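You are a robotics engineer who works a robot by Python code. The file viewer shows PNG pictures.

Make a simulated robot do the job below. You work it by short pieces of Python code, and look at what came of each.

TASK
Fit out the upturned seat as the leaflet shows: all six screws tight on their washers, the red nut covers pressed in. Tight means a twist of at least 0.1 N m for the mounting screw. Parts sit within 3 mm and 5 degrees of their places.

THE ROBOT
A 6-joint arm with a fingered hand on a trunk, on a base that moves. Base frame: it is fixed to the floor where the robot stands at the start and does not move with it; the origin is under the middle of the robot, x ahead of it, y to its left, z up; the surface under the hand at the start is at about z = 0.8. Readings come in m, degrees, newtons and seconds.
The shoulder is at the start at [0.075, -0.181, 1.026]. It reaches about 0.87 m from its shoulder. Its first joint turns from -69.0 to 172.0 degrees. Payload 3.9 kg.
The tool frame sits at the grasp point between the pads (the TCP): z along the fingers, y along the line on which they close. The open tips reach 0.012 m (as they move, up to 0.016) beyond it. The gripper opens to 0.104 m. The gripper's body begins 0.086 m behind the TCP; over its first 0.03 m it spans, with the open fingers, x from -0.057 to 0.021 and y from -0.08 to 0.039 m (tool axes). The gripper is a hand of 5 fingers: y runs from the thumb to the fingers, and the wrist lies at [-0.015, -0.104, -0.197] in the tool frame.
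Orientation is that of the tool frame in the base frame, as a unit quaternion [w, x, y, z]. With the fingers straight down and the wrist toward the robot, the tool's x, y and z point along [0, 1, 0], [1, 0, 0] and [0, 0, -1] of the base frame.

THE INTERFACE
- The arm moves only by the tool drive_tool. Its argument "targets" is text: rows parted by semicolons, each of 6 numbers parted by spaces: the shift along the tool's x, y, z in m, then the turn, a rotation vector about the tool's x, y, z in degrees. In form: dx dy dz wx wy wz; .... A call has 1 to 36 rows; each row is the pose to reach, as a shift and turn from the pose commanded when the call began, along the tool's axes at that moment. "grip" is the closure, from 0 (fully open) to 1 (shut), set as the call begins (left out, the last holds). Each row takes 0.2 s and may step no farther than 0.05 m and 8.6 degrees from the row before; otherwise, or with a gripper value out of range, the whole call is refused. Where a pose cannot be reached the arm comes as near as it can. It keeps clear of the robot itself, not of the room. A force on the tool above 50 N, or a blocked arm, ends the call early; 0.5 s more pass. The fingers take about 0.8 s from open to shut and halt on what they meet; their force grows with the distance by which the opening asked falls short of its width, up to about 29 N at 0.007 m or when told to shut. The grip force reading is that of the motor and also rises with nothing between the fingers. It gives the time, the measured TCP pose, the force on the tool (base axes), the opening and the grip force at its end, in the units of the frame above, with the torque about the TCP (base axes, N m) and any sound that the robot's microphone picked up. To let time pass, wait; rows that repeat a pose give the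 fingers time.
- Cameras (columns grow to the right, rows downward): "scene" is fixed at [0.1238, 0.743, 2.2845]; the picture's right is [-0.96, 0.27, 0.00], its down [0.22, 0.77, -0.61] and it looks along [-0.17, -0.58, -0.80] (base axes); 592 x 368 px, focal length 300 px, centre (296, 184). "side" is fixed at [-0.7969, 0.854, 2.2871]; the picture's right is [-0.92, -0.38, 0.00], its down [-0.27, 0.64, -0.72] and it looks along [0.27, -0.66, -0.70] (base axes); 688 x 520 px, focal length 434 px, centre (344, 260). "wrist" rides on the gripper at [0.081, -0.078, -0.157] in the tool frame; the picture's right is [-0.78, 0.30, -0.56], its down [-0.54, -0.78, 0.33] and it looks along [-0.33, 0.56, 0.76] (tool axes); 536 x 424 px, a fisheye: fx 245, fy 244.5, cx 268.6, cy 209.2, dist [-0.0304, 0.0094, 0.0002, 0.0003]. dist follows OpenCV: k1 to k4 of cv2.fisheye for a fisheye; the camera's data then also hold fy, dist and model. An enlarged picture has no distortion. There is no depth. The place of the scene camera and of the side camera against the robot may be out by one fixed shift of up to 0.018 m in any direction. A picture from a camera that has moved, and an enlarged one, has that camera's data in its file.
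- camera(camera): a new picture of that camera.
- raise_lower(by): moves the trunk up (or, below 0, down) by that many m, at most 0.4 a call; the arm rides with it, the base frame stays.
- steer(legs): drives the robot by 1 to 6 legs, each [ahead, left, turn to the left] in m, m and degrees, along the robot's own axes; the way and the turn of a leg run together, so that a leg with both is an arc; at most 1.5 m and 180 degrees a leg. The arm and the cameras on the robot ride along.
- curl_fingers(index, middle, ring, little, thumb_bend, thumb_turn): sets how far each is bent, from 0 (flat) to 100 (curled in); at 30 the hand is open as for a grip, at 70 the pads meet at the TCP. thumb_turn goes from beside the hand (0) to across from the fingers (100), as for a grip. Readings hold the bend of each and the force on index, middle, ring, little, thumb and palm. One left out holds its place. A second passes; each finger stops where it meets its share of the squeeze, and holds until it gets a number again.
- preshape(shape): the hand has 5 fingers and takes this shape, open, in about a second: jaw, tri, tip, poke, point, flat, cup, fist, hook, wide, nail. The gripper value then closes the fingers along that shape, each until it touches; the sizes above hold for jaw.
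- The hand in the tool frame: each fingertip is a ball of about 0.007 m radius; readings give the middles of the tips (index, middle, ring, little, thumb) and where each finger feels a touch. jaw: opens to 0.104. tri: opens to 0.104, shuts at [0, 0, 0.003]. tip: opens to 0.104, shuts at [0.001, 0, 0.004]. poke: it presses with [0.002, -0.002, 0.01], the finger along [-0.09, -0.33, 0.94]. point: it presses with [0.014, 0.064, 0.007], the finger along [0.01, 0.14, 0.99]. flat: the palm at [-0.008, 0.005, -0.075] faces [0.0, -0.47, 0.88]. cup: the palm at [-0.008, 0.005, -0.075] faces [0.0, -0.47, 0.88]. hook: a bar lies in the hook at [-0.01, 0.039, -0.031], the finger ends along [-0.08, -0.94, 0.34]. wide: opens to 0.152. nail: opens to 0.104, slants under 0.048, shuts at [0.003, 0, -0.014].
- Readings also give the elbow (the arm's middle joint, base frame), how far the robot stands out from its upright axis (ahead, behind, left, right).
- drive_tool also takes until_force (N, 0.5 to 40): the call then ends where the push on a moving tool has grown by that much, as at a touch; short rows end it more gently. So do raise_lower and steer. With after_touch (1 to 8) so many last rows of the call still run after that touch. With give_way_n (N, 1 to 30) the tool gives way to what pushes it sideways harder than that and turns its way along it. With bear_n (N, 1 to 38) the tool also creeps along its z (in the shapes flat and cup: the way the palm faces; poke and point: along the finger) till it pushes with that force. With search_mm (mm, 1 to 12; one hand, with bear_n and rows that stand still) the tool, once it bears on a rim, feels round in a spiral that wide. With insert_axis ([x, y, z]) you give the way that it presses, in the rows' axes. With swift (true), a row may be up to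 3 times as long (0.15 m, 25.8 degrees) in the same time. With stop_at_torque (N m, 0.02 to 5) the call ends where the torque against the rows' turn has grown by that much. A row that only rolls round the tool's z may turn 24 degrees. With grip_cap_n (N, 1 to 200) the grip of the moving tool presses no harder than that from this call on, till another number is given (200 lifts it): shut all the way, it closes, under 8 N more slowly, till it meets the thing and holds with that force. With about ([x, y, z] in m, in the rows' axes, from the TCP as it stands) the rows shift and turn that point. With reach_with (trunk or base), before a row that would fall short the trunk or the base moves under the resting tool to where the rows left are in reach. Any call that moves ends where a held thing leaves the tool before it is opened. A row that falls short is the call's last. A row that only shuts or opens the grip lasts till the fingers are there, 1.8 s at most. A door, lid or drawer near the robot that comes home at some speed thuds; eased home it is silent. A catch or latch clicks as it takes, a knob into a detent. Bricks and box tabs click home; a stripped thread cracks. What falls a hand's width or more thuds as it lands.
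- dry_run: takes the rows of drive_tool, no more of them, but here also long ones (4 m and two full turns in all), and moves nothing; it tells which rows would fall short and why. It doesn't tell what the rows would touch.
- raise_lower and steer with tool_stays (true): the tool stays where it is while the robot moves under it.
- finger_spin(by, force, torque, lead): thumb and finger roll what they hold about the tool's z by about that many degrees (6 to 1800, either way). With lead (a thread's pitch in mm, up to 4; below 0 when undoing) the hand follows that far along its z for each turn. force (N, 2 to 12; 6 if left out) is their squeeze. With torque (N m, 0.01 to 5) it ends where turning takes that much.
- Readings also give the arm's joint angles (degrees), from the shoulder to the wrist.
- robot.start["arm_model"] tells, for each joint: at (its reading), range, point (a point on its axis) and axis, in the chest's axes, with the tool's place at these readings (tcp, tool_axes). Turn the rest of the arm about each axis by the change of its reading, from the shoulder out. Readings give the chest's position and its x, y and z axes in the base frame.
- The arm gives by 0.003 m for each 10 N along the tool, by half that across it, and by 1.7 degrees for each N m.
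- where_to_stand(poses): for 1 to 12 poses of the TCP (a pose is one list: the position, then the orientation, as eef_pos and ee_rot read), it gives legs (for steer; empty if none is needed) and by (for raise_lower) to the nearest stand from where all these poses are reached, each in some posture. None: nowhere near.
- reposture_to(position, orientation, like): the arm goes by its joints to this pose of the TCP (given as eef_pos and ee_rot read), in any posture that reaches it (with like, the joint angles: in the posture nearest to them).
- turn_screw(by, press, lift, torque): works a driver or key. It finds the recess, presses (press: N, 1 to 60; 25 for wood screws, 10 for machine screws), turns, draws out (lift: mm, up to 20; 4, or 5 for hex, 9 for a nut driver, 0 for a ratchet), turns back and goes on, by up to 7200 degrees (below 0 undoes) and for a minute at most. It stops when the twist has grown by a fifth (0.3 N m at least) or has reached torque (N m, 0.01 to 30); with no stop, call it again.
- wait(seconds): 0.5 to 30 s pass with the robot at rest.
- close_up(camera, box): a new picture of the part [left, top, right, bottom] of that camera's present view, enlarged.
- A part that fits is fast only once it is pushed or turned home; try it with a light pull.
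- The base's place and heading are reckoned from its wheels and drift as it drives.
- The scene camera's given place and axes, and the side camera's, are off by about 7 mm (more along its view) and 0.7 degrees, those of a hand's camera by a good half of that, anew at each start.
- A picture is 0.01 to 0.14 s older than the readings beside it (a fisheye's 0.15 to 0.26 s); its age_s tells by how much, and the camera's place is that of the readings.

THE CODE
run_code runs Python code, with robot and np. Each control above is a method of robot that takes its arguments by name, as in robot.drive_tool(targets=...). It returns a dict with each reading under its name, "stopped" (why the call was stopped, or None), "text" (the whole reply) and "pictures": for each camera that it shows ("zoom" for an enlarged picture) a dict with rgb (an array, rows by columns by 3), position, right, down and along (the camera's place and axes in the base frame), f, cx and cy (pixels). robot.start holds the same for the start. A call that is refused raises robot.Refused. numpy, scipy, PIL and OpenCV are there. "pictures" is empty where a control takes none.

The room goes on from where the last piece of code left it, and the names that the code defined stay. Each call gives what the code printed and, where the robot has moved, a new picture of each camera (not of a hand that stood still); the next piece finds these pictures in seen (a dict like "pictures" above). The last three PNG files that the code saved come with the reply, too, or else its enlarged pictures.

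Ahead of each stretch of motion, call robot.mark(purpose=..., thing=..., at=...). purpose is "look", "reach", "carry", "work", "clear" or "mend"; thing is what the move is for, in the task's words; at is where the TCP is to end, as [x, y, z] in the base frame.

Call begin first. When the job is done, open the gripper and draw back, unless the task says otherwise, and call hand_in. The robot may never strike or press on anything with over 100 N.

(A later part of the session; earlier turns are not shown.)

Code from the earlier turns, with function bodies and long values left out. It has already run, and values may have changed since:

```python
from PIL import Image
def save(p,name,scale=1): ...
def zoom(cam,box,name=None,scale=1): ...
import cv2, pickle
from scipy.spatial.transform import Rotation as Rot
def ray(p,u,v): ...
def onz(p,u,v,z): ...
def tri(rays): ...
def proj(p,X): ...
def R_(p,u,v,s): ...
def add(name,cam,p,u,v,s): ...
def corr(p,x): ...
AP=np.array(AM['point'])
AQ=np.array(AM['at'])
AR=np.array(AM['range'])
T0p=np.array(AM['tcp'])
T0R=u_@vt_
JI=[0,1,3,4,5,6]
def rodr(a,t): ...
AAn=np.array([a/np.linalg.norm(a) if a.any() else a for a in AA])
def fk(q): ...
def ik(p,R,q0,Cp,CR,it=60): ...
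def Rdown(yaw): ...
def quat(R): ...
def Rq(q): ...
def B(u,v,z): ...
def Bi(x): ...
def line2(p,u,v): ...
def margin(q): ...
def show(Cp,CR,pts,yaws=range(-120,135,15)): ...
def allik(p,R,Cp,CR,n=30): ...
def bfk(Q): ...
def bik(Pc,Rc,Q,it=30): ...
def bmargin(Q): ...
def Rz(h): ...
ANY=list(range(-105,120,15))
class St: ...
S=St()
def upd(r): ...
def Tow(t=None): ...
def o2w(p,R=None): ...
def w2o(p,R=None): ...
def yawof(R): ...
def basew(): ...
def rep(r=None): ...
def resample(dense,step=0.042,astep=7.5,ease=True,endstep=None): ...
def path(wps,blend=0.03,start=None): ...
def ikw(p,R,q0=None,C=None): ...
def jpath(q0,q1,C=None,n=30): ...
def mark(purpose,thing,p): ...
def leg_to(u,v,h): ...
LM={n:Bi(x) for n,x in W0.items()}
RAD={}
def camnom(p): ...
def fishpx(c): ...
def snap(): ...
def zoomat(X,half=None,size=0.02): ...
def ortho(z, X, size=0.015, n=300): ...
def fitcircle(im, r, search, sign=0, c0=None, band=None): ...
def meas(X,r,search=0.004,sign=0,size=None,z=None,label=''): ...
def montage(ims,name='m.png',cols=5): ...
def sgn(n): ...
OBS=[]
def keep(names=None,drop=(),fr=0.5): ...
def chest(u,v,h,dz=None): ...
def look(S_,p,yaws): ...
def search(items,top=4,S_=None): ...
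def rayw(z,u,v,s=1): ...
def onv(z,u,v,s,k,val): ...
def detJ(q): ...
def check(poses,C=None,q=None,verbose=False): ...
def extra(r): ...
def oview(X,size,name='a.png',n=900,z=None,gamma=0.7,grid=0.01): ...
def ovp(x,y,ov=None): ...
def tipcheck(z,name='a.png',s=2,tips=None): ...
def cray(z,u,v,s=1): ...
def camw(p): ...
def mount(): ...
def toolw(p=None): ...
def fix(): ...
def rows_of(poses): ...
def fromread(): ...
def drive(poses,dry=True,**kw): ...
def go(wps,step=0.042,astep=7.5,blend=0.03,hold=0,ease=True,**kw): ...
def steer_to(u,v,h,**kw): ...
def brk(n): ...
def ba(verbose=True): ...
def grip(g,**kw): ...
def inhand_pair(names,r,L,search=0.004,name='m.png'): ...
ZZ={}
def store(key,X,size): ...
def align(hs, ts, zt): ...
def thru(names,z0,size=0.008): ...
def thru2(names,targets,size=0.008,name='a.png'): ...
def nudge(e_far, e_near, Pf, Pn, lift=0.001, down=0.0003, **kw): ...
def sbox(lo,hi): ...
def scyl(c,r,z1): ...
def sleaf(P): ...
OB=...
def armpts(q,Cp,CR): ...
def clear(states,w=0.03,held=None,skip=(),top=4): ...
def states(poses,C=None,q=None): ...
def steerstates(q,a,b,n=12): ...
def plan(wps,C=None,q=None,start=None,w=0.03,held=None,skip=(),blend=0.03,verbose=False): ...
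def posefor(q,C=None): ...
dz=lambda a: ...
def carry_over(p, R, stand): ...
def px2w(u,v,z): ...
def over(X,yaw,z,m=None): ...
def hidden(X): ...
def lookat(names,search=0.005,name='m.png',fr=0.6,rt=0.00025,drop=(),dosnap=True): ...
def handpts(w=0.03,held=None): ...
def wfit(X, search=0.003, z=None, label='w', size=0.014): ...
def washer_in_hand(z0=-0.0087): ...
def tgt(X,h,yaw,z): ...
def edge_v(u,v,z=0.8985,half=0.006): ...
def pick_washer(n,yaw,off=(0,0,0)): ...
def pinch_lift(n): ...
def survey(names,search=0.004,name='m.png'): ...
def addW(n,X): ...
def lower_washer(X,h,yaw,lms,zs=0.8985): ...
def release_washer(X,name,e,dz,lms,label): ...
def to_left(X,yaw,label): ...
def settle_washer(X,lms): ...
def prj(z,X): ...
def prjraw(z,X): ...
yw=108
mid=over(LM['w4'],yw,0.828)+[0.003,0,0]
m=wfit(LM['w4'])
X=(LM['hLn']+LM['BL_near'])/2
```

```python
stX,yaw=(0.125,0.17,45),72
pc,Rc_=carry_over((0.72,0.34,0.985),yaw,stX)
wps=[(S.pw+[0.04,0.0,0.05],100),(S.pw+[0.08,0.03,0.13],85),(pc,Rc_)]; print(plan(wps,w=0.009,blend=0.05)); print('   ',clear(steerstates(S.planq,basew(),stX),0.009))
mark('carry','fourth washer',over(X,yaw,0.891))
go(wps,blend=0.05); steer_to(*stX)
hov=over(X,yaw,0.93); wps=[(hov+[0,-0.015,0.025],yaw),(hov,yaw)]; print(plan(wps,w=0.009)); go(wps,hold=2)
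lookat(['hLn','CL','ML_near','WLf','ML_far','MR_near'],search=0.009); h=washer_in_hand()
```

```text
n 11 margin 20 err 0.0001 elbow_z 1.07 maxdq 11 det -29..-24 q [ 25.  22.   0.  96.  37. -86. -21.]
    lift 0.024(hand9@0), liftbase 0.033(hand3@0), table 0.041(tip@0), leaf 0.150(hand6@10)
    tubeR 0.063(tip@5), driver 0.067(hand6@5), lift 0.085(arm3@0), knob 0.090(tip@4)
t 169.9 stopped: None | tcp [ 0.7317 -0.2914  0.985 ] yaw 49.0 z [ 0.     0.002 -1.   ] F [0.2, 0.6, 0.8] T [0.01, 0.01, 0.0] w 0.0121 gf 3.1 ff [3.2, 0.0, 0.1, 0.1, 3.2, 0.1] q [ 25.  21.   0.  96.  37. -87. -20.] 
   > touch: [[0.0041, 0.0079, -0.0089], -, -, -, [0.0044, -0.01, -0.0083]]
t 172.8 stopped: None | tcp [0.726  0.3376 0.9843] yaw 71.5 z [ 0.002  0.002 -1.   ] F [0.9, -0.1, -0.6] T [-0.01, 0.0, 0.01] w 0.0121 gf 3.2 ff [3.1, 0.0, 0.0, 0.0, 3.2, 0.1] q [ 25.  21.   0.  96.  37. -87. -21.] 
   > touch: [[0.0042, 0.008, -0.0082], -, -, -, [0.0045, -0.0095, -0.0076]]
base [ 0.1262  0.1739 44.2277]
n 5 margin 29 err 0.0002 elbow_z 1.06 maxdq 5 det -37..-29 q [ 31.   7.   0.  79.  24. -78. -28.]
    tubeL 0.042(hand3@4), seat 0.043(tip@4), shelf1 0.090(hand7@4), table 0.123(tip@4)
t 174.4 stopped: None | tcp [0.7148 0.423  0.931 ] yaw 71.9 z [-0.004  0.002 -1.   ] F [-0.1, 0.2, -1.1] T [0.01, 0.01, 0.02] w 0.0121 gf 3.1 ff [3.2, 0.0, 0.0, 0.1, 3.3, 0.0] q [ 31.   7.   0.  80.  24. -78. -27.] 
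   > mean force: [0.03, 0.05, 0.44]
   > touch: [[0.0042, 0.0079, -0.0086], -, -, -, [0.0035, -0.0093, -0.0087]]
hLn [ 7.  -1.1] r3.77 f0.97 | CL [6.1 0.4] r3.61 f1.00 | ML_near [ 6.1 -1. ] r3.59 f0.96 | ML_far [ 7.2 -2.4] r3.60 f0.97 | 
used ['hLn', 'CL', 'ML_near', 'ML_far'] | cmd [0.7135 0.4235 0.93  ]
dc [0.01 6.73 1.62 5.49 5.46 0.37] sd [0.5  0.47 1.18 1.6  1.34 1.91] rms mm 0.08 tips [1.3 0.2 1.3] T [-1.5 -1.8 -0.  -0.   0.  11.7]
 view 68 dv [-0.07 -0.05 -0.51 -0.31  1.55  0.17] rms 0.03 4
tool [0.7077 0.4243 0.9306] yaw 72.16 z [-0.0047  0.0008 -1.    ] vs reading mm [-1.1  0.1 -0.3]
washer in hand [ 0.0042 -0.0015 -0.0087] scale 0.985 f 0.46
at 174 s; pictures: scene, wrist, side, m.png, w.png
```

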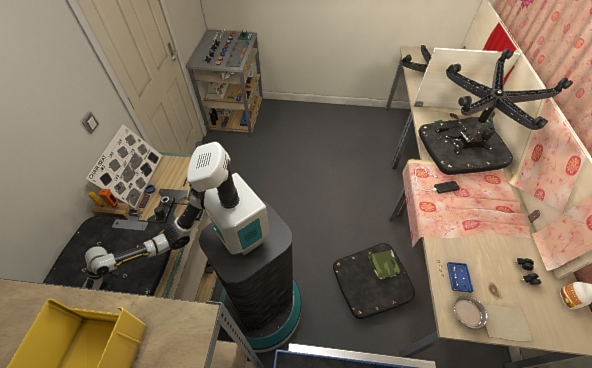

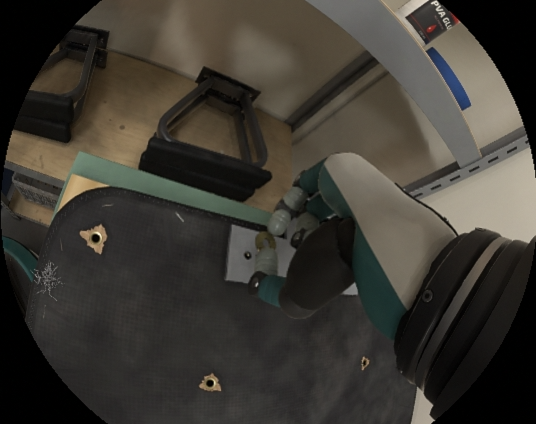

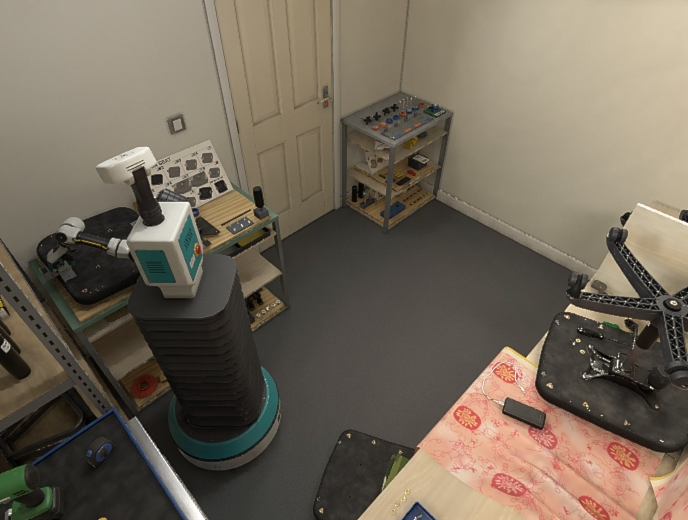

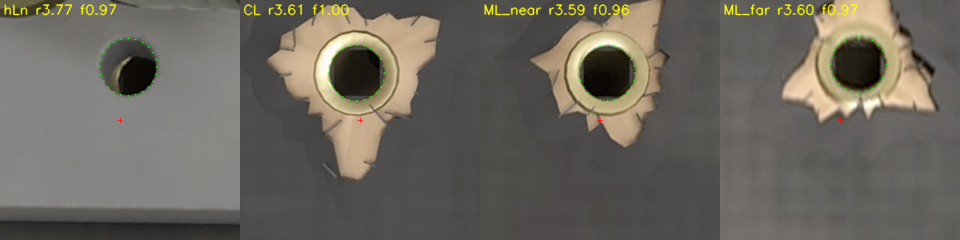

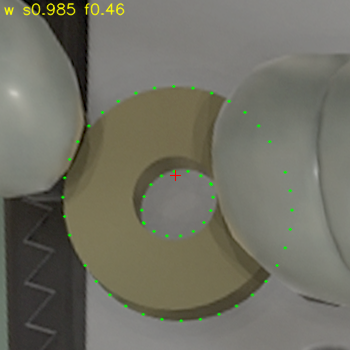

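```python
print(LM['hLn'],LM['BL_near'])
thru2(['hLn'],['BL_near'],name='b.png')
X=(LM['hLn']+LM['BL_near'])/2; X[2]=0.8985
h=lower_washer(X,h,yaw,['CL','ML_near','ML_far'])
```

```text
[0.7107 0.4239 0.8982] [0.7113 0.4229 0.8939]
t 175.6 stopped: None | tcp [0.7156 0.4223 0.8926] yaw 72.1 z [ 0.002  0.004 -1.   ] F [-0.6, 0.6, 0.1] T [-0.01, -0.01, 0.0] w 0.0121 gf 3.6 ff [3.1, 0.0, 0.0, 0.0, 3.3, 0.1] q [ 31.   7.   0.  73.  24. -72. -30.] 
   > mean force: [0.09, -0.2, 0.09]
   > touch: [[0.0041, 0.0078, -0.0077], -, -, -, [0.0037, -0.0097, -0.0082]]
CL [0.3 0.3] r3.60 f1.00 | ML_near [0.8 0.1] r3.60 f1.00 | ML_far [1.9 0.1] r3.61 f0.92 | 
used ['CL', 'ML_near', 'ML_far'] | cmd [0.7155 0.4235 0.8925]
dc [0.02 6.73 1.61 5.51 5.42 0.41] sd [0.5  0.47 1.18 1.6  1.32 1.91] rms mm 0.08 tips [1.3 0.2 1.3] T [-1.9 -1.7 -0.  -0.   0.  11.3]
 view 69 dv [-0.15 -0.1  -0.46  0.03  0.81 -0.39] rms 0.00 3
tool [0.7157 0.4232 0.8924] yaw 72.13 z [ 0.0007  0.003  -1.    ] vs reading mm [ 0.2  1.1 -0.1]
washer in hand [ 0.0042 -0.0017 -0.0087] scale 0.992 f 0.42
err mm [ 0.1123 -0.5192  2.6256]
at 176 s; pictures: scene, wrist, side, b.png, m.png, w.png
```

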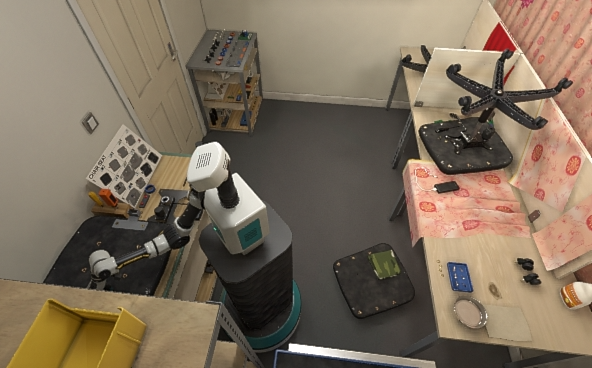

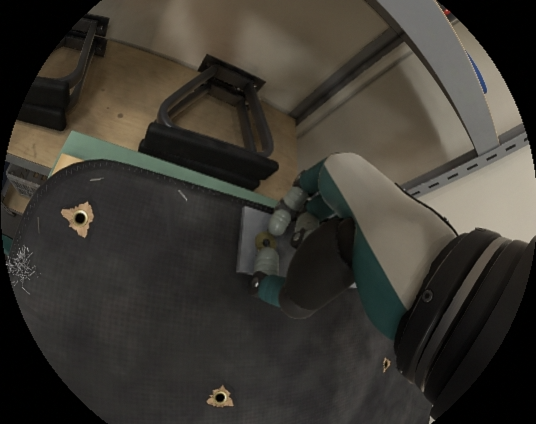

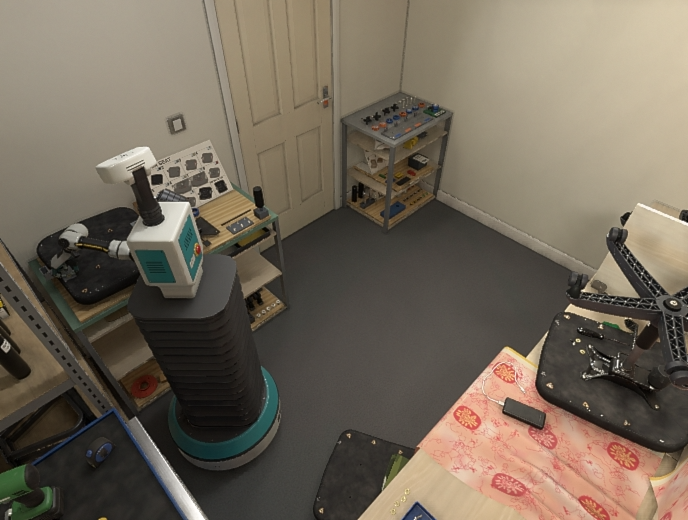

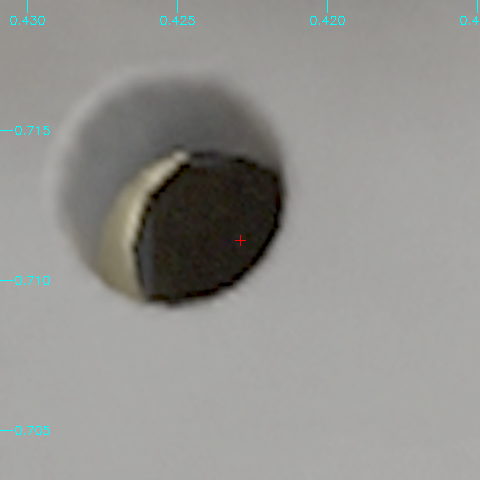

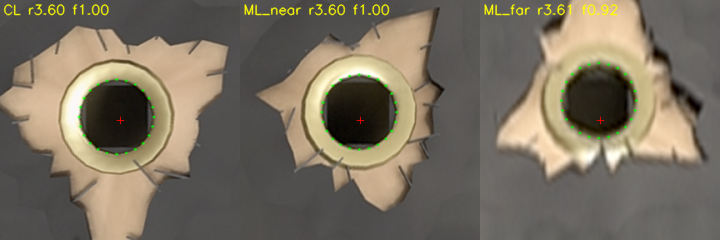

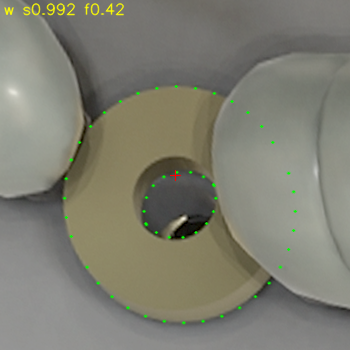

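```python
RAD.pop('hLn')
p=S.pw+[0,0.0003,0]; R0=S.Rw
drive([(p-[0,0,0.0005],R0)]+[(p-[0,0,0.0011],R0)]*2,dry=False)
mark('clear','fourth washer',S.pw+[0,0,0.03])
drive([(S.pw,S.Rw)],dry=False,grip=0.79)
p0=S.pw.copy(); drive([(p0+[0,0,z],R0) for z in(0.003,0.012,0.028,0.036,0.036,0.036)],dry=False)
lookat(['CL','ML_near','ML_far']); m=wfit(np.array([X[0],X[1],0.9005])); print('washer-nut',(m['Y']-LM['BL_near'])*1000,m['sc'],m['fr']); montage([m['im']],'w.png'); addW('WLn',m['Y']); OBS.append(('WLn',m['view'],m['d'],m['dist']))
```

```text
t 176.3 stopped: None | tcp [0.7153 0.4221 0.8905] yaw 72.1 z [ 0.004  0.004 -1.   ] F [0.4, 0.7, 0.0] T [-0.02, -0.05, -0.01] w 0.0121 gf 2.8 ff [3.4, 0.0, 0.0, 0.1, 3.4, 0.0] q [ 31.   7.   0.  73.  24. -71. -30.] 
   > touch: [[0.0039, 0.0075, -0.0082], -, -, -, [0.0038, -0.0102, -0.0077]]
t 177.3 stopped: None | tcp [0.715  0.4222 0.8904] yaw 72.1 z [ 0.004  0.004 -1.   ] F [1.0, -0.7, 0.0] T [-0.01, -0.01, 0.01] w 0.0214 gf 0.1 ff [0.2, 0.0, 0.0, 0.0, 0.0, 0.0] q [ 31.   7.   0.  73.  24. -72. -30.] 
   > mean force: [0.12, -0.46, 0.39]
   > touch: [[0.0067, 0.013, -0.0075], -, -, -, -]
t 178.6 stopped: None | tcp [0.7144 0.4241 0.9276] yaw 72.1 z [ 0.004  0.004 -1.   ] F [0.1, 0.5, -0.7] T [-0.02, 0.03, 0.0] w 0.0223 gf 0.0 ff [0.0, 0.1, 0.1, 0.0, 0.0, 0.1] q [ 32.   8.   0.  78.  24. -77. -28.] 
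   > mean force: [0.11, 0.2, -0.23]
CL [-1.3 -0.8] r3.60 f0.97 | ML_near [-1.  -1.1] r3.59 f0.99 | ML_far [-0.8 -0.9] r3.59 f1.00 | 
used ['CL', 'ML_near', 'ML_far'] | cmd [0.7157 0.4235 0.9273]
dc [0.01 6.73 1.62 5.51 5.47 0.39] sd [0.5  0.47 1.18 1.6  1.31 1.91] rms mm 0.08 tips [1.3 0.2 1.3] T [-1.6 -1.3 -0.  -0.   0.  11.2]
 view 70 dv [ 0.59  0.49 -0.51  0.64 -1.3  -0.12] rms 0.00 3
tool [0.7151 0.4239 0.9273] yaw 72.13 z [ 0.0029  0.0036 -1.    ] vs reading mm [ 0.4 -0.5 -0.2]
washer-nut [-0.8925 -0.4975  6.555 ] 0.9914512589035673 0.5833333333333334
at 179 s; pictures: scene, wrist, side, m.png, w.png
```

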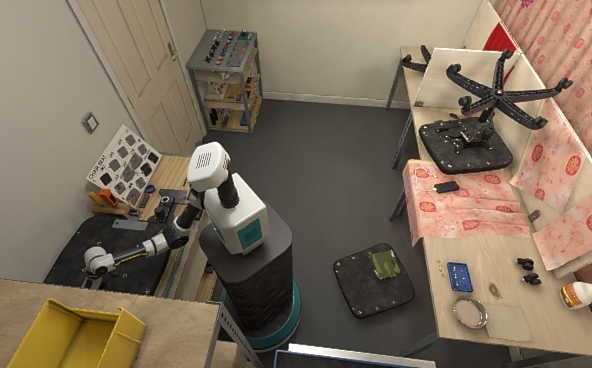

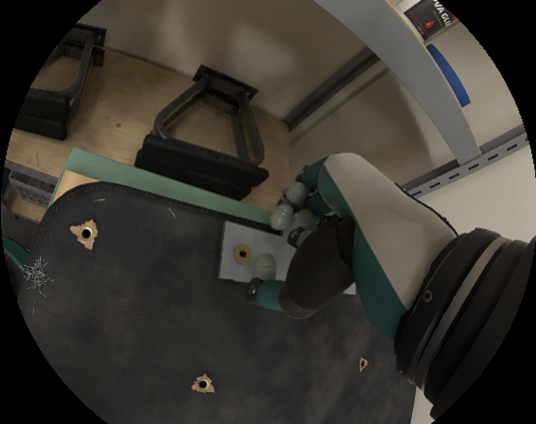

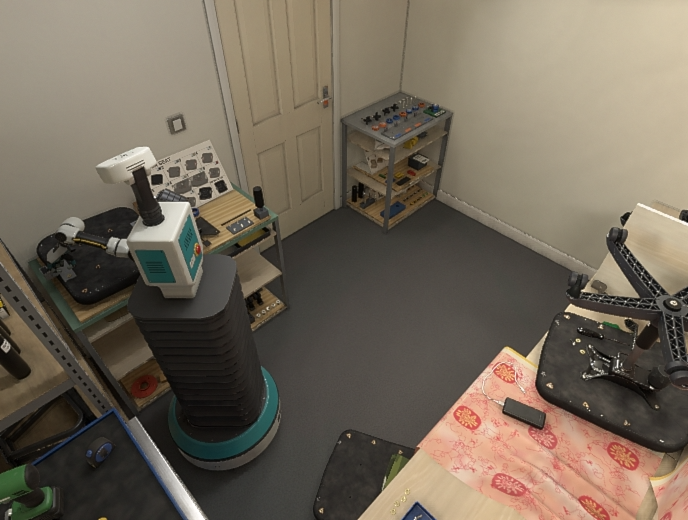

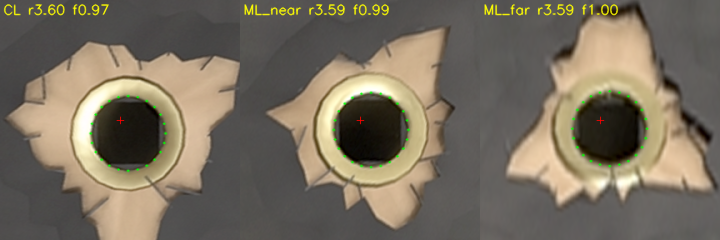

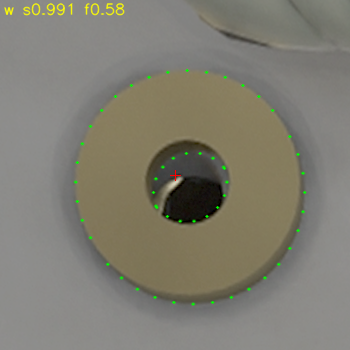

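```python
print({k:len(v) for k,v in ZZ.items()})
ims=[cv2.resize(z['rgb'],(420,int(420*z['rgb'].shape[0]/z['rgb'].shape[1]))) for z in ZZ['drv']]
print([(z['rgb'].shape,camw(z)[0].round(3)) for z in ZZ['drv']])
H=max(i.shape[0] for i in ims); ims=[np.pad(i,((0,H-i.shape[0]),(0,0),(0,0))) for i in ims]
Image.fromarray(np.hstack(ims[:4])).save('a.png')
z3=zoom('scene',[80,170,140,225],'b.png',1.0)
z4=zoom('side',[122,172,182,232],'c.png',1.0)
```

```text
{'drv': 2, 'dhole': 1, 'cov': 2, 'ring': 2, 'mech': 1, 'sock': 1, 'knob': 1, 'w56': 1}
[((536, 536, 3), array([ 0.827, -0.015,  1.115])), ((536, 536, 3), array([ 0.589, -0.308,  1.149]))]
at 179 s; pictures: a.png, b.png, c.png
```

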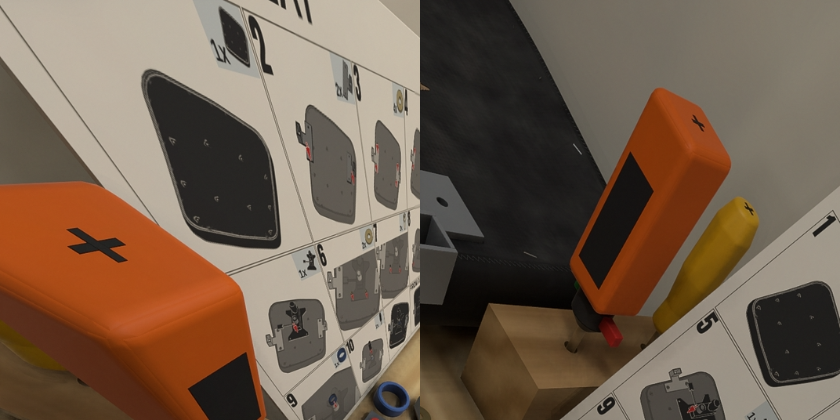

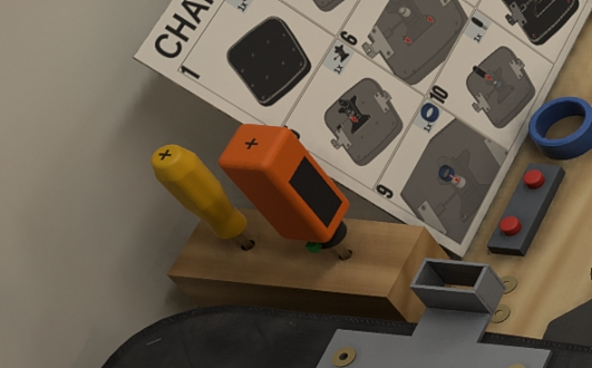

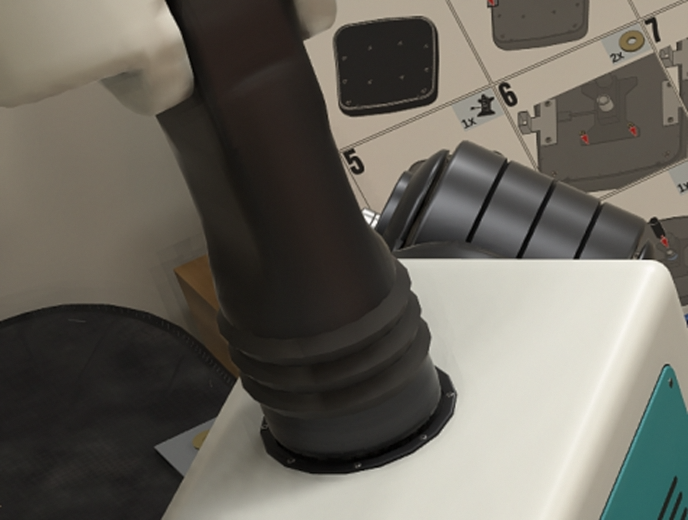

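```python
save(ZZ['drv'][0],'a.png',1.6); save(ZZ['drv'][1],'b.png',1.6); save(ZZ['dhole'][0],'c.png',1.6); print(camw(ZZ['dhole'][0])[0])
```

```text
[ 0.8266 -0.0153  1.1149]
at 179 s; pictures: a.png, b.png, c.png
```

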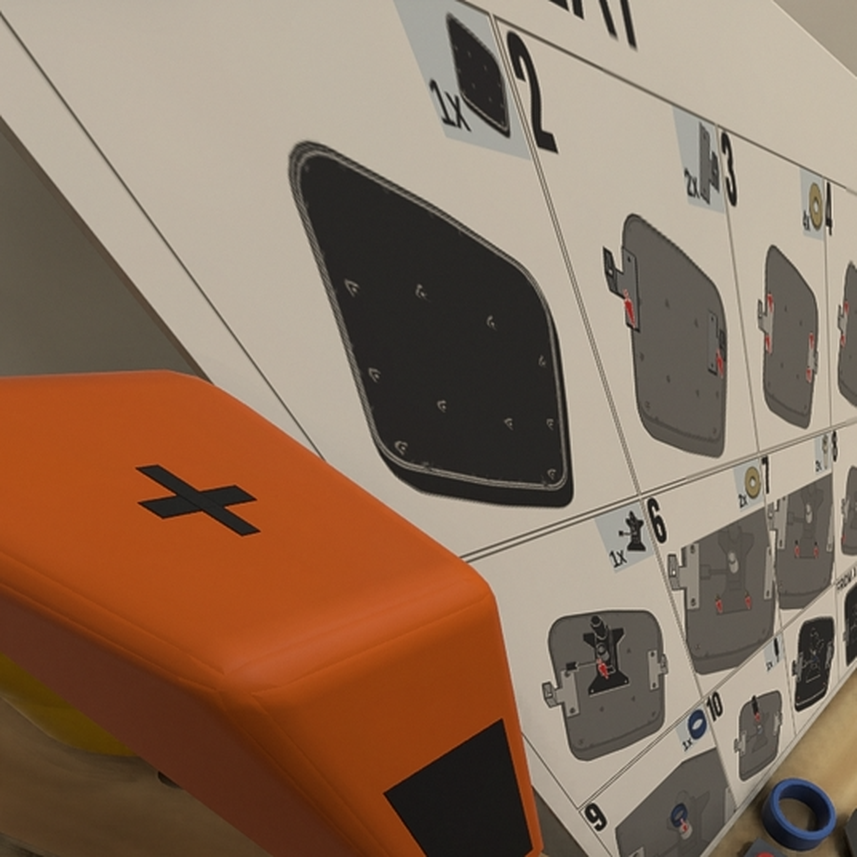

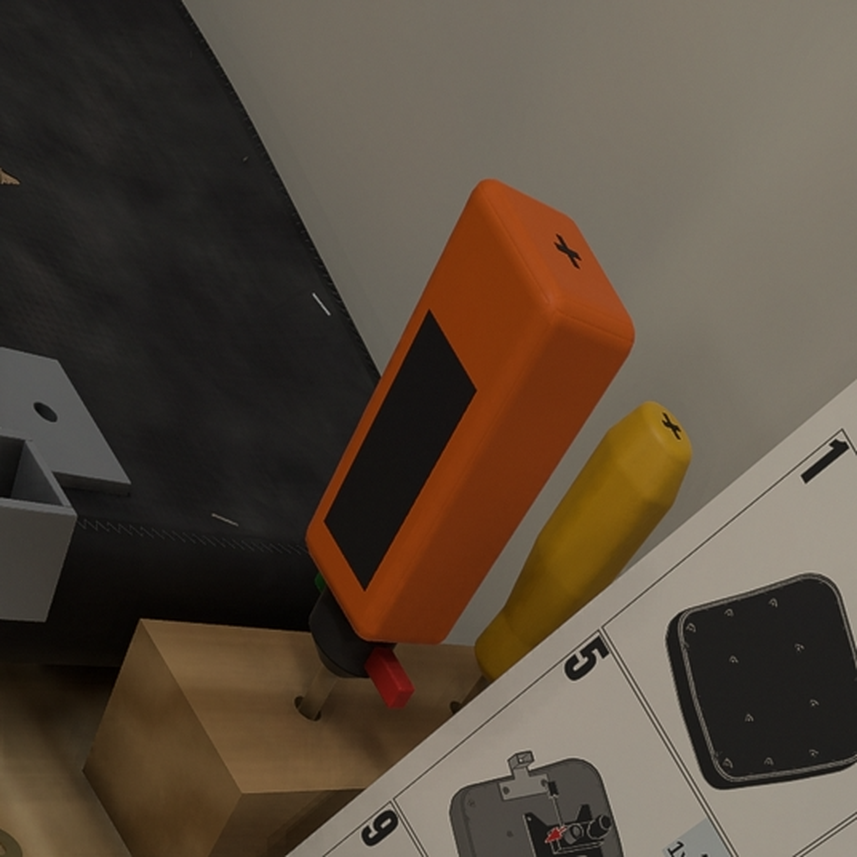

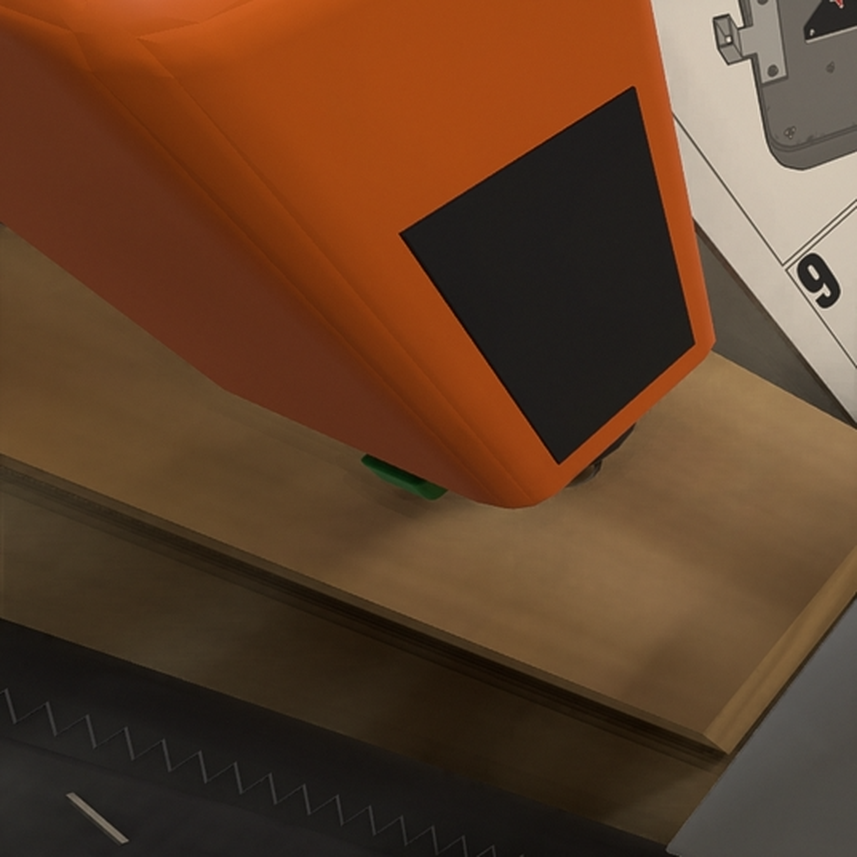

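```python
za,zb,zc=ZZ['drv'][0],ZZ['drv'][1],ZZ['dhole'][0]
def T(*obs): 
    X_,e=tri([rayw(z,u,v,1.6) for z,u,v in obs]); return X_,e
P={}
P['plus']=T((za,196,500),(zb,567,251))
P['pTL']=T((zc,399,234),(zb,429,310),(za,383,795))
P['pTR']=T((zc,635,87),(zb,477,389),(za,502,719))
P['pBL']=T((zc,560,465),(zb,323,522))
P['pBR']=T((zc,696,344),(zb,364,592))
P['blk']=T((zc,727,752),(zb,142,620))
for k,v in P.items(): print(k,v)
def onplane(z,u,v,ax,val,s=1.6):
    o,d=rayw(z,u,v,s); return o+d*(val-o[ax])/d[ax]
zb_=P['blk'][0][2]
print('hole',onplane(zb,308,708,2,zb_),'yhole',onplane(zb,457,708,2,zb_),'blk2',onplane(zb,241,793,2,zb_))
uu=0.906
for nm,px in(('red end top',(413,690)),('red end',(403,700)),('red root',(378,660)),('green',(317,578)),('chuck low',(325,672)),('body bottom near corner',(366,640)),('body bottom far corner',(440,643))): print(nm,onplane(zb,*px,0,uu))
oview(np.array([0.908,-0.061,P['plus'][0][2]]),0.035,'a.png',700,z=za)
oview(np.array([0.908,-0.061,P['plus'][0][2]]),0.035,'b.png',700,z=zb)
```

```text
plus (array([ 0.9067, -0.0586,  1.0407]), [0.1, 0.1])
pTL (array([ 0.8855, -0.0456,  1.0105]), [0.1, 0.0, 0.1])
pTR (array([ 0.8853, -0.0716,  1.0108]), [0.1, 0.1, 0.0])
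pBL (array([ 0.8852, -0.0452,  0.9466]), [0.0, 0.0])
pBR (array([ 0.8852, -0.0712,  0.9465]), [0.0, 0.0])
blk (array([ 0.8505, -0.0227,  0.8863]), [3.0, 3.0])
hole [ 0.9049 -0.0583  0.8863] yhole [ 0.9883 -0.0566  0.8863] blk2 [ 0.8521 -0.0932  0.8863]
red end top [ 0.906  -0.0908  0.9293]
red end [ 0.906  -0.0896  0.9237]
red root [ 0.906  -0.0729  0.9231]
green [ 0.906  -0.0348  0.9185]
chuck low [ 0.906  -0.0564  0.9007]
body bottom near corner [ 0.906  -0.0647  0.9231]
body bottom far corner [ 0.906  -0.0899  0.9476]
at 179 s; pictures: a.png, b.png
```

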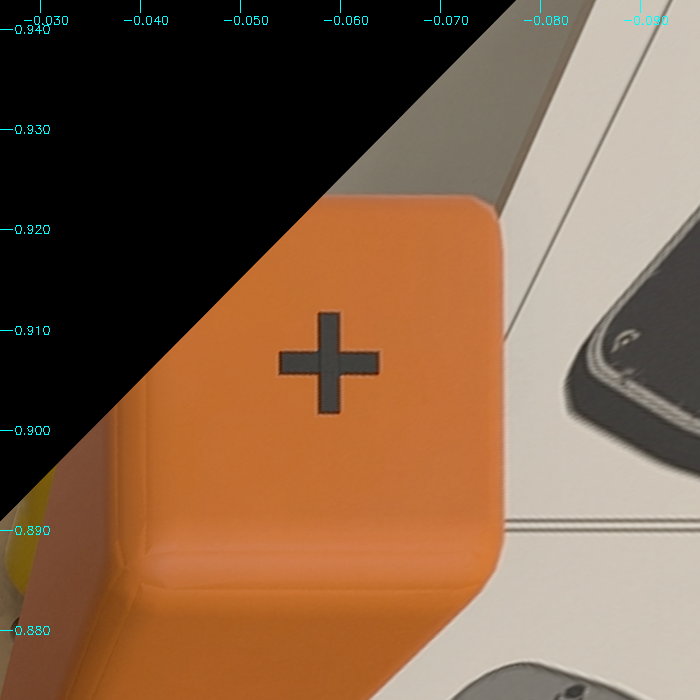

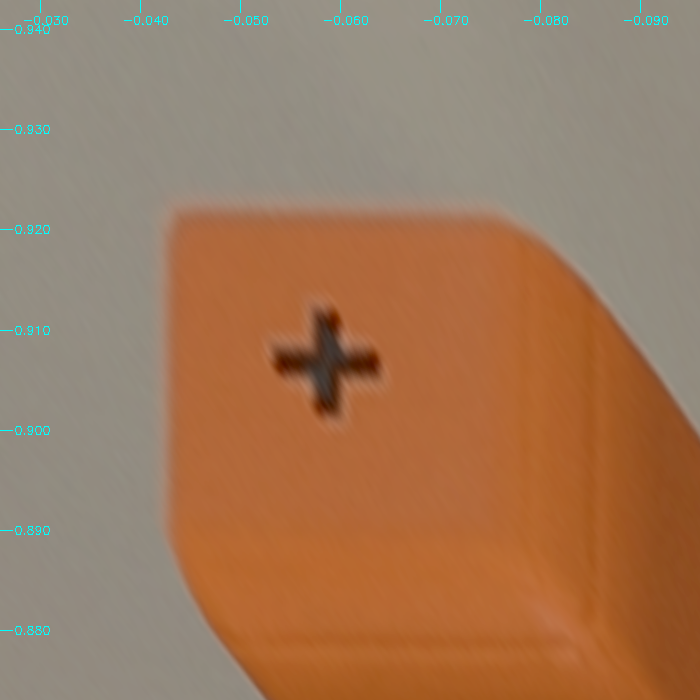

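```python
DRV=np.array([0.9067,-0.0586,1.0407])
for yw in(-90,0,90):
    print('pick yaw',yw); search([(DRV,(-0.04,0.0,0.04),[yw])],top=5)
L=0.17
itS=lambda n:(LM[n],(L,L+0.05),ANY)
itH=lambda n:(LM[n],(L+0.005,L+0.05),ANY)
for n in('s1','s3','s6'): print(n); search([itS(n)],top=2)
for n in('BR_near','BR_far','BL_near','BL_far','MR_near','ML_near'): print(n); search([itH(n)],top=3)
for a,b in(('s1','BR_near'),('s2','BR_far'),('s1','MR_near'),('s1','ML_near'),('s1','BL_near')): print(a,b); search([itS(a),itH(b)],top=3)
```

```text
pick yaw -90
[ 0.14  0.16 45.  ] 10.1 [-90]
[ 0.16  0.16 40.  ] 8.4 [-90]
[ 0.14  0.18 45.  ] 8.3 [-90]
[ 0.16  0.18 40.  ] 6.9 [-90]
[ 0.16  0.16 45.  ] 6.7 [-90]
pick yaw 0
[ 0.1  0.1 45. ] 30.0 [0]
[ 0.1   0.08 45.  ] 30.0 [0]
[ 0.08  0.1  45.  ] 30.0 [0]
[ 0.12  0.1  45.  ] 30.0 [0]
[ 0.1   0.12 45.  ] 30.0 [0]
pick yaw 90
[ 0.16 -0.14 60.  ] 27.8 [90]
[ 0.16 -0.22 65.  ] 26.7 [90]
[ 0.16 -0.16 60.  ] 26.5 [90]
[ 0.16 -0.24 65.  ] 26.2 [90]
[ 0.16 -0.3  75.  ] 25.8 [90]
s1
[ 0.    0.16 10.  ] 30.0 [-15]
[0.12 0.18 0.  ] 30.0 [30]
s3
[ 0.    0.06 10.  ] 30.0 [-15]
[0.   0.08 5.  ] 30.0 [-15]
s6
[0.06 0.02 0.  ] 30.0 [30]
[0.   0.02 5.  ] 30.0 [15]
BR_near
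[ 0.   -0.34 85.  ] 30.0 [60]
[ 0.   -0.36 85.  ] 30.0 [60]
[ 0.04 -0.42 90.  ] 30.0 [60]
BR_far
[ 0.02  0.08 55.  ] 30.0 [30]
[ 0.08 -0.3  80.  ] 30.0 [60]
[ 0.06  0.14 50.  ] 30.0 [30]
BL_near
[ 0.04 -0.02 90.  ] 30.0 [60]
[ 0.04 -0.04 90.  ] 30.0 [60]
[ 0.    0.02 85.  ] 30.0 [60]
BL_far
[ 0.12  0.08 80.  ] 30.0 [60]
[ 0.1   0.16 75.  ] 30.0 [45]
[ 0.1   0.08 80.  ] 30.0 [60]
MR_near
[ 0.02 -0.32 90.  ] 30.0 [60]
[ 0.   -0.28 90.  ] 30.0 [60]
[ 0.   -0.32 90.  ] 30.0 [60]
ML_near
[ 0.02 -0.14 90.  ] 30.0 [60]
[ 0.   -0.16 90.  ] 30.0 [60]
[ 0.   -0.14 90.  ] 30.0 [60]
s1 BR_near
[ 0.    0.18 10.  ] 27.7 [-15, 30]
[ 0.   -0.08 30.  ] 27.5 [90, 60]
[ 0.    0.16 10.  ] 27.4 [-15, 45]
s2 BR_far
[ 0.1   0.18 10.  ] 23.3 [45, 0]
[ 0.1   0.14 15.  ] 23.2 [75, 15]
[ 0.12  0.06 15.  ] 22.7 [90, 30]
s1 MR_near
[ 0.    0.02 25.  ] 21.9 [75, 60]
[ 0.    0.16 20.  ] 21.9 [45, 30]
[ 0.02 -0.02 30.  ] 21.7 [105, 75]
s1 ML_near
[ 0.02  0.18 30.  ] 19.3 [75, 45]
[ 0.02  0.14 20.  ] 15.5 [60, 75]
[ 0.    0.18 20.  ] 14.8 [45, 60]
s1 BL_near
[ 0.02  0.18 30.  ] 16.3 [75, 45]
[ 0.04  0.18 30.  ] 10.6 [75, 45]
[ 0.02  0.16 30.  ] 8.6 [75, 45]
at 179 s; pictures: none, as the robot has not moved
```

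```python
G0=DRV+[0,0.001,-0.035]
wps=[(S.pw+[0.01,-0.04,0.06],60),((0.86,0.02,1.08),5),(G0+[0,0,0.065],0),(G0,0),(G0+[0,0,0.09],0)]
print(plan(wps,w=0.033,skip=('driver',),blend=0.01,verbose=True))
def best_yaw(p,dzs,C,yaws):
    out=[]
    for yw in yaws:
        q=np.array([20,30,0,80,40,-90,-20.]); mm=99; dm=-99; ok=True
        for dz in dzs:
            q,e=ik(np.array(p)+[0,0,dz],Rdown(yw),q,*C,it=40)
            if e>0.001: ok=False; break
            mm=min(mm,margin(q)); dm=max(dm,detJ(q))
        if ok: out.append((min(mm,-dm*1.5),yw,mm,dm))
    return max(out) if out else (-9,0,0,0)
import time; t0=time.time()
for st in[(0.02,0.18,30),(0.06,0.18,30),(0.06,0.17,20),(0.10,0.17,20),(0.10,0.17,30),(0.125,0.17,45)]:
    C=chest(*st); o=[]
    for n,dz in(('s1',(L+0.06,L)),('s3',(L+0.06,L)),('s6',(L+0.06,L)),('BR_near',(L+0.05,L)),('BR_far',(L+0.05,L)),('BL_near',(L+0.05,L)),('BL_far',(L+0.05,L)),('MR_near',(L+0.06,L)),('ML_near',(L+0.06,L))):
        b=best_yaw(LM[n],dz,C,range(-45,106,15)); o.append('%s %.0f@%d'%(n,b[0],b[1]))
    print(st,' | '.join(o))
print(time.time()-t0)
```

```text
[0.718 0.414 0.942] 69 [ 31.   9.   0.  81.  24. -78. -24.] 0.0 [0.43 0.15 1.07] -36.4
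[0.723 0.392 0.975] 62 [ 30.  11.   0.  88.  22. -83. -16.] 0.0 [0.44 0.14 1.06] -34.4
[0.734 0.359 0.994] 56 [ 28.  15.   0.  94.  22. -85.  -9.] 0.0 [0.45 0.11 1.06] -31.5
[0.748 0.323 1.003] 51 [ 25.  21.   0.  97.  24. -85.  -3.] 0.0 [0.46 0.08 1.07] -28.5
[0.761 0.286 1.012] 45 [ 23.  27.   0. 100.  27. -84.   4.] 0.0 [0.47 0.04 1.07] -25.3
[0.775 0.249 1.022] 40 [ 20.  34.   0. 102.  30. -83.  11.] 0.0 [0.48 0.   1.08] -22.1
[0.789 0.212 1.031] 34 [ 16.  42.   0. 103.  33. -81.  19.] 0.0 [ 0.48 -0.04  1.1 ] -18.8
[0.802 0.176 1.04 ] 29 [ 12.  50.   0. 104.  37. -78.  26.] 0.0 [ 0.49 -0.08  1.13] -15.2
[0.816 0.139 1.05 ] 23 [  7.  59.   0. 104.  41. -73.  34.] 0.0001 [ 0.49 -0.11  1.17] -11.1
[0.83  0.102 1.059] 17 [ -0.  70.   0. 103.  46. -66.  44.] 0.0 [ 0.5  -0.15  1.22] -5.9
[0.843 0.065 1.068] 12 [ -5.  78.   0. 100.  50. -61.  50.] 0.0123 [ 0.5  -0.16  1.26] -2.6
[0.857 0.029 1.078] 6 [ -4.  77.   0.  98.  51. -64.  51.] 0.0467 [ 0.5  -0.16  1.26] -3.2
[ 0.876 -0.006  1.077] 3 [ -3.  78.   0.  92.  53. -62.  49.] 0.05 [ 0.5  -0.16  1.26] -3.6
[ 0.897 -0.041  1.073] 1 [ -7.  82.   0.  84.  58. -55.  47.] 0.0261 [ 0.51 -0.16  1.28] -1.7
[ 0.907 -0.058  1.047] 0 [-15.  86.   0.  79.  61. -45.  48.] 0.0006 [ 0.51 -0.17  1.3 ] 0.0
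[ 0.907 -0.058  1.015] 0 [ -3.  73.   0.  76.  51. -52.  40.] 0.0 [ 0.5  -0.16  1.23] -6.3
[ 0.907 -0.058  1.055] 0 [-14.  86.   0.  79.  62. -47.  47.] 0.0025 [ 0.51 -0.17  1.3 ] 0.0
[ 0.907 -0.058  1.084] 0 [ -0.  79.   0.  80.  58. -59.  41.] 0.0182 [ 0.51 -0.16  1.27] -3.3
[ 0.907 -0.058  1.096] 0 [  5.  77.   0.  79.  56. -63.  38.] 0.0233 [ 0.51 -0.15  1.26] -4.7
n 19 margin 30 err 0.0500 elbow_z 1.06 maxdq 13 det -37..0 q [  5.  77.   0.  79.  56. -63.  38.]
    leaf 0.027(hand6@15), ydrv 0.029(tip@15), tubeL 0.037(tip@0), seat 0.055(tip@0)
(0.02, 0.18, 30) s1 5@75 | s3 -9@0 | s6 -9@0 | BR_near 25@30 | BR_far 18@0 | BL_near 19@60 | BL_far -9@0 | MR_near 16@45 | ML_near 22@30
(0.06, 0.18, 30) s1 -9@0 | s3 -9@0 | s6 -9@0 | BR_near 26@60 | BR_far 35@15 | BL_near 19@75 | BL_far -9@0 | MR_near 13@60 | ML_near 17@30
(0.06, 0.17, 20) s1 12@75 | s3 6@45 | s6 4@60 | BR_near 17@30 | BR_far 33@0 | BL_near 6@60 | BL_far -9@0 | MR_near 15@0 | ML_near 15@75
(0.1, 0.17, 20) s1 6@90 | s3 4@60 | s6 -9@0 | BR_near 14@45 | BR_far 32@0 | BL_near 5@75 | BL_far -9@0 | MR_near 11@0 | ML_near 9@60
(0.1, 0.17, 30) s1 -9@0 | s3 -9@0 | s6 -9@0 | BR_near 24@75 | BR_far 28@30 | BL_near 17@90 | BL_far -9@0 | MR_near 11@60 | ML_near 13@30
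(0.125, 0.17, 45) s1 -9@0 | s3 -9@0 | s6 -9@0 | BR_near -9@0 | BR_far 19@75 | BL_near 17@30 | BL_far 36@60 | MR_near 1@105 | ML_near 11@75
7.224403142929077
at 179 s; pictures: none, as the robot has not moved
```

```python
def bfk(Q):
    n=len(Q); R=np.tile(np.eye(3),(n,1,1)); t=np.zeros((n,3)); ps=[]; ax=[]
    for i in JI:
        ps.append(R@AP[i]+t); ax.append(R@AAn[i]); a=AAn[i]; K=np.array([[0,-a[2],a[1]],[a[2],0,-a[0]],[-a[1],a[0],0]]); th=np.radians(Q[:,i]-AQ[i])[:,None,None]
        Ri=np.eye(3)+np.sin(th)*K+(1-np.cos(th))*(K@K); ti=AP[i]-Ri@AP[i]; t=(R@ti[...,None])[...,0]+t; R=R@Ri
    return R@T0p+t,R@T0R,np.stack(ps,1),np.stack(ax,1)
def bik(Pc,Rc,Q,it=25):
    Q=Q.copy()
    for k in range(it):
        x,Rx,ps,ax=bfk(Q); e=np.c_[Pc-x,0.3*Rot.from_matrix(Rc@Rx.transpose(0,2,1)).as_rotvec()]
        J=np.concatenate([np.cross(ax,x[:,None]-ps),0.3*ax],2).transpose(0,2,1)
        if k==it-1: break
        dq=np.degrees((J.transpose(0,2,1)@np.linalg.solve(J@J.transpose(0,2,1)+1e-4*np.eye(6),e[...,None]))[...,0]); dq*=np.minimum(1,20/np.abs(dq).max(1))[:,None]
        Q[:,JI]+=dq; Q=np.clip(Q,AR[:,0],AR[:,1])
    det=np.linalg.det(J)/0.027*1000; mg=np.minimum(Q-AR[:,0],AR[:,1]-Q)[:,JI].min(1)
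    return Q,np.linalg.norm(e,axis=1),det,mg
def rate(ST,p,dzs,yaws):
    # score for every stand and yaw
    n=len(ST); A=Rot.from_euler('z',ST[:,2:3],degrees=True).as_matrix(); CR=A@S.cR; Cp=np.c_[ST[:,:2],np.zeros(n)]+A@S.cz; out=[]
    for yw in yaws:
        Rw=Rdown(yw) if np.isscalar(yw) else yw
        Q=np.tile([25.,25,0,70,35,-80,0],(n,1)); Q[:,6]=-(yawof(Rw)-ST[:,2]); sc=np.full(n,99.)
        for j,dz in enumerate(dzs):
            Pc=(CR.transpose(0,2,1)@(np.array(p)+[0,0,dz]-Cp)[...,None])[...,0]
            Q,e,det,mg=bik(Pc,CR.transpose(0,2,1)@Rw,Q,14 if j==0 else 7)
            sc=np.minimum(sc,np.where(e<0.001,np.minimum(mg,-det*1.5),-9))
        out.append(sc)
    return np.array(out).T
ST=np.array([(u,v,h) for u in np.arange(0.0,0.161,0.04) for v in np.arange(-0.18,0.181,0.04) for h in range(-10,81,10)],float); print(len(ST))
t0=time.time(); YW=list(range(-45,106,15)); RT={}
RT['drv0']=rate(ST,G0,(0,0.09),[0]); RT['drv90']=rate(ST,G0,(0,0.09),[90]); RT['drv-90']=rate(ST,G0,(0,0.09),[-90])
for n in('s1','s2','s3','s4','s6'): RT[n]=rate(ST,LM[n],(L,L+0.06),YW)
for n in('BR_near','BR_far','BL_near','BL_far'): RT[n]=rate(ST,LM[n],(L,L+0.05),YW)
for n in('MR_near','ML_near'): RT[n]=rate(ST,LM[n],(L,L+0.06),YW)
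print(time.time()-t0)
def bestst(names,top=4):
    sc=np.min([RT[n].max(1) for n in names],0); print(names)
    for i in np.argsort(-sc)[:top]: print('   ',ST[i].round(2),round(sc[i],1),[(YW[RT[n][i].argmax()] if RT[n].shape[1]>1 else '-') for n in names])
for ns in(['drv0'],['drv90'],['drv0','s1'],['drv0','s1','BR_far'],['drv0','s1','s2','BR_far','BR_near'],['s1','s2','BR_far','BR_near'],['s1','BL_near'],['BL_near','BL_far'],['s4','MR_near'],['s4','ML_near'],['s6','MR_near','ML_near']): bestst(ns)
```

```text
500
21.13805651664734
['drv0']
    [ 0.12 -0.02 30.  ] 37.5 ['-']
    [ 0.12 -0.14 40.  ] 36.8 ['-']
    [ 0.12  0.14 30.  ] 36.3 ['-']
    [ 0.12  0.02 30.  ] 36.1 ['-']
['drv90']
    [ 0.16 -0.18 60.  ] 23.6 ['-']
    [ 0.16 -0.14 60.  ] 22.8 ['-']
    [ 0.16 -0.14 50.  ] 18.5 ['-']
    [ 0.16  0.02 50.  ] 17.8 ['-']
['drv0', 's1']
    [ 0.16  0.18 10.  ] 14.4 ['-', 90]
    [ 0.16  0.02 10.  ] 13.8 ['-', 105]
    [ 0.16 -0.02 10.  ] 13.4 ['-', 90]
    [ 0.16  0.06 10.  ] 12.7 ['-', 105]
['drv0', 's1', 'BR_far']
    [ 0.16  0.18 10.  ] 14.4 ['-', 90, 15]
    [ 0.16  0.02 10.  ] 13.8 ['-', 105, 60]
    [ 0.16 -0.02 10.  ] 13.4 ['-', 90, 60]
    [ 0.16  0.06 10.  ] 12.7 ['-', 105, 60]
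['drv0', 's1', 's2', 'BR_far', 'BR_near']
    [ 0.16  0.14 10.  ] 9.7 ['-', 90, 90, 30, 0]
    [ 0.16  0.18 10.  ] 9.7 ['-', 90, 75, 15, -30]
    [ 0.12  0.18 20.  ] 8.4 ['-', 105, 90, 15, 45]
    [ 0.16  0.1  10.  ] 8.4 ['-', 105, 90, 45, 15]
['s1', 's2', 'BR_far', 'BR_near']
    [ 0.08  0.18 10.  ] 17.6 [60, 45, 0, -15]
    [ 0.12  0.14 10.  ] 13.8 [75, 75, 45, 0]
    [ 0.12  0.18 10.  ] 13.0 [75, 60, 30, -15]
    [ 0.08  0.02 20.  ] 12.5 [105, 105, 15, 30]
['s1', 'BL_near']
    [ 0.08  0.18 20.  ] 7.7 [90, 75]
    [ 0.12  0.18 20.  ] 6.9 [105, 90]
    [ 0.04  0.14 30.  ] 6.6 [105, 60]
    [ 0.04  0.18 20.  ] 5.5 [75, 45]
['BL_near', 'BL_far']
    [ 0.08  0.1  70.  ] 28.1 [75, 15]
    [ 0.12 -0.02 80.  ] 27.9 [75, 30]
    [ 0.04  0.14 70.  ] 27.1 [90, 15]
    [ 0.16  0.02 80.  ] 27.0 [105, 45]
['s4', 'MR_near']
    [ 0.    0.18 10.  ] 22.1 [45, 60]
    [ 0.    0.14 10.  ] 18.0 [45, 60]
    [ 0.    0.02 20.  ] 17.0 [90, 60]
    [ 0.04  0.18 10.  ] 17.0 [60, 45]
['s4', 'ML_near']
    [ 0.    0.14 20.  ] 14.5 [75, 60]
    [ 0.04  0.14 20.  ] 11.9 [90, 90]
    [ 0.    0.18 20.  ] 10.8 [75, 75]
    [ 0.08  0.18 20.  ] 9.0 [105, 60]
['s6', 'MR_near', 'ML_near']
    [ 0.   0.1 20. ] 8.7 [60, 45, 45]
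    [ 0.04  0.18 10.  ] 8.3 [30, 45, 75]
    [ 0.08  0.14 20.  ] 7.6 [90, 15, 90]
    [ 0.08  0.18 10.  ] 7.6 [45, 30, 90]
at 179 s; pictures: none, as the robot has not moved
```

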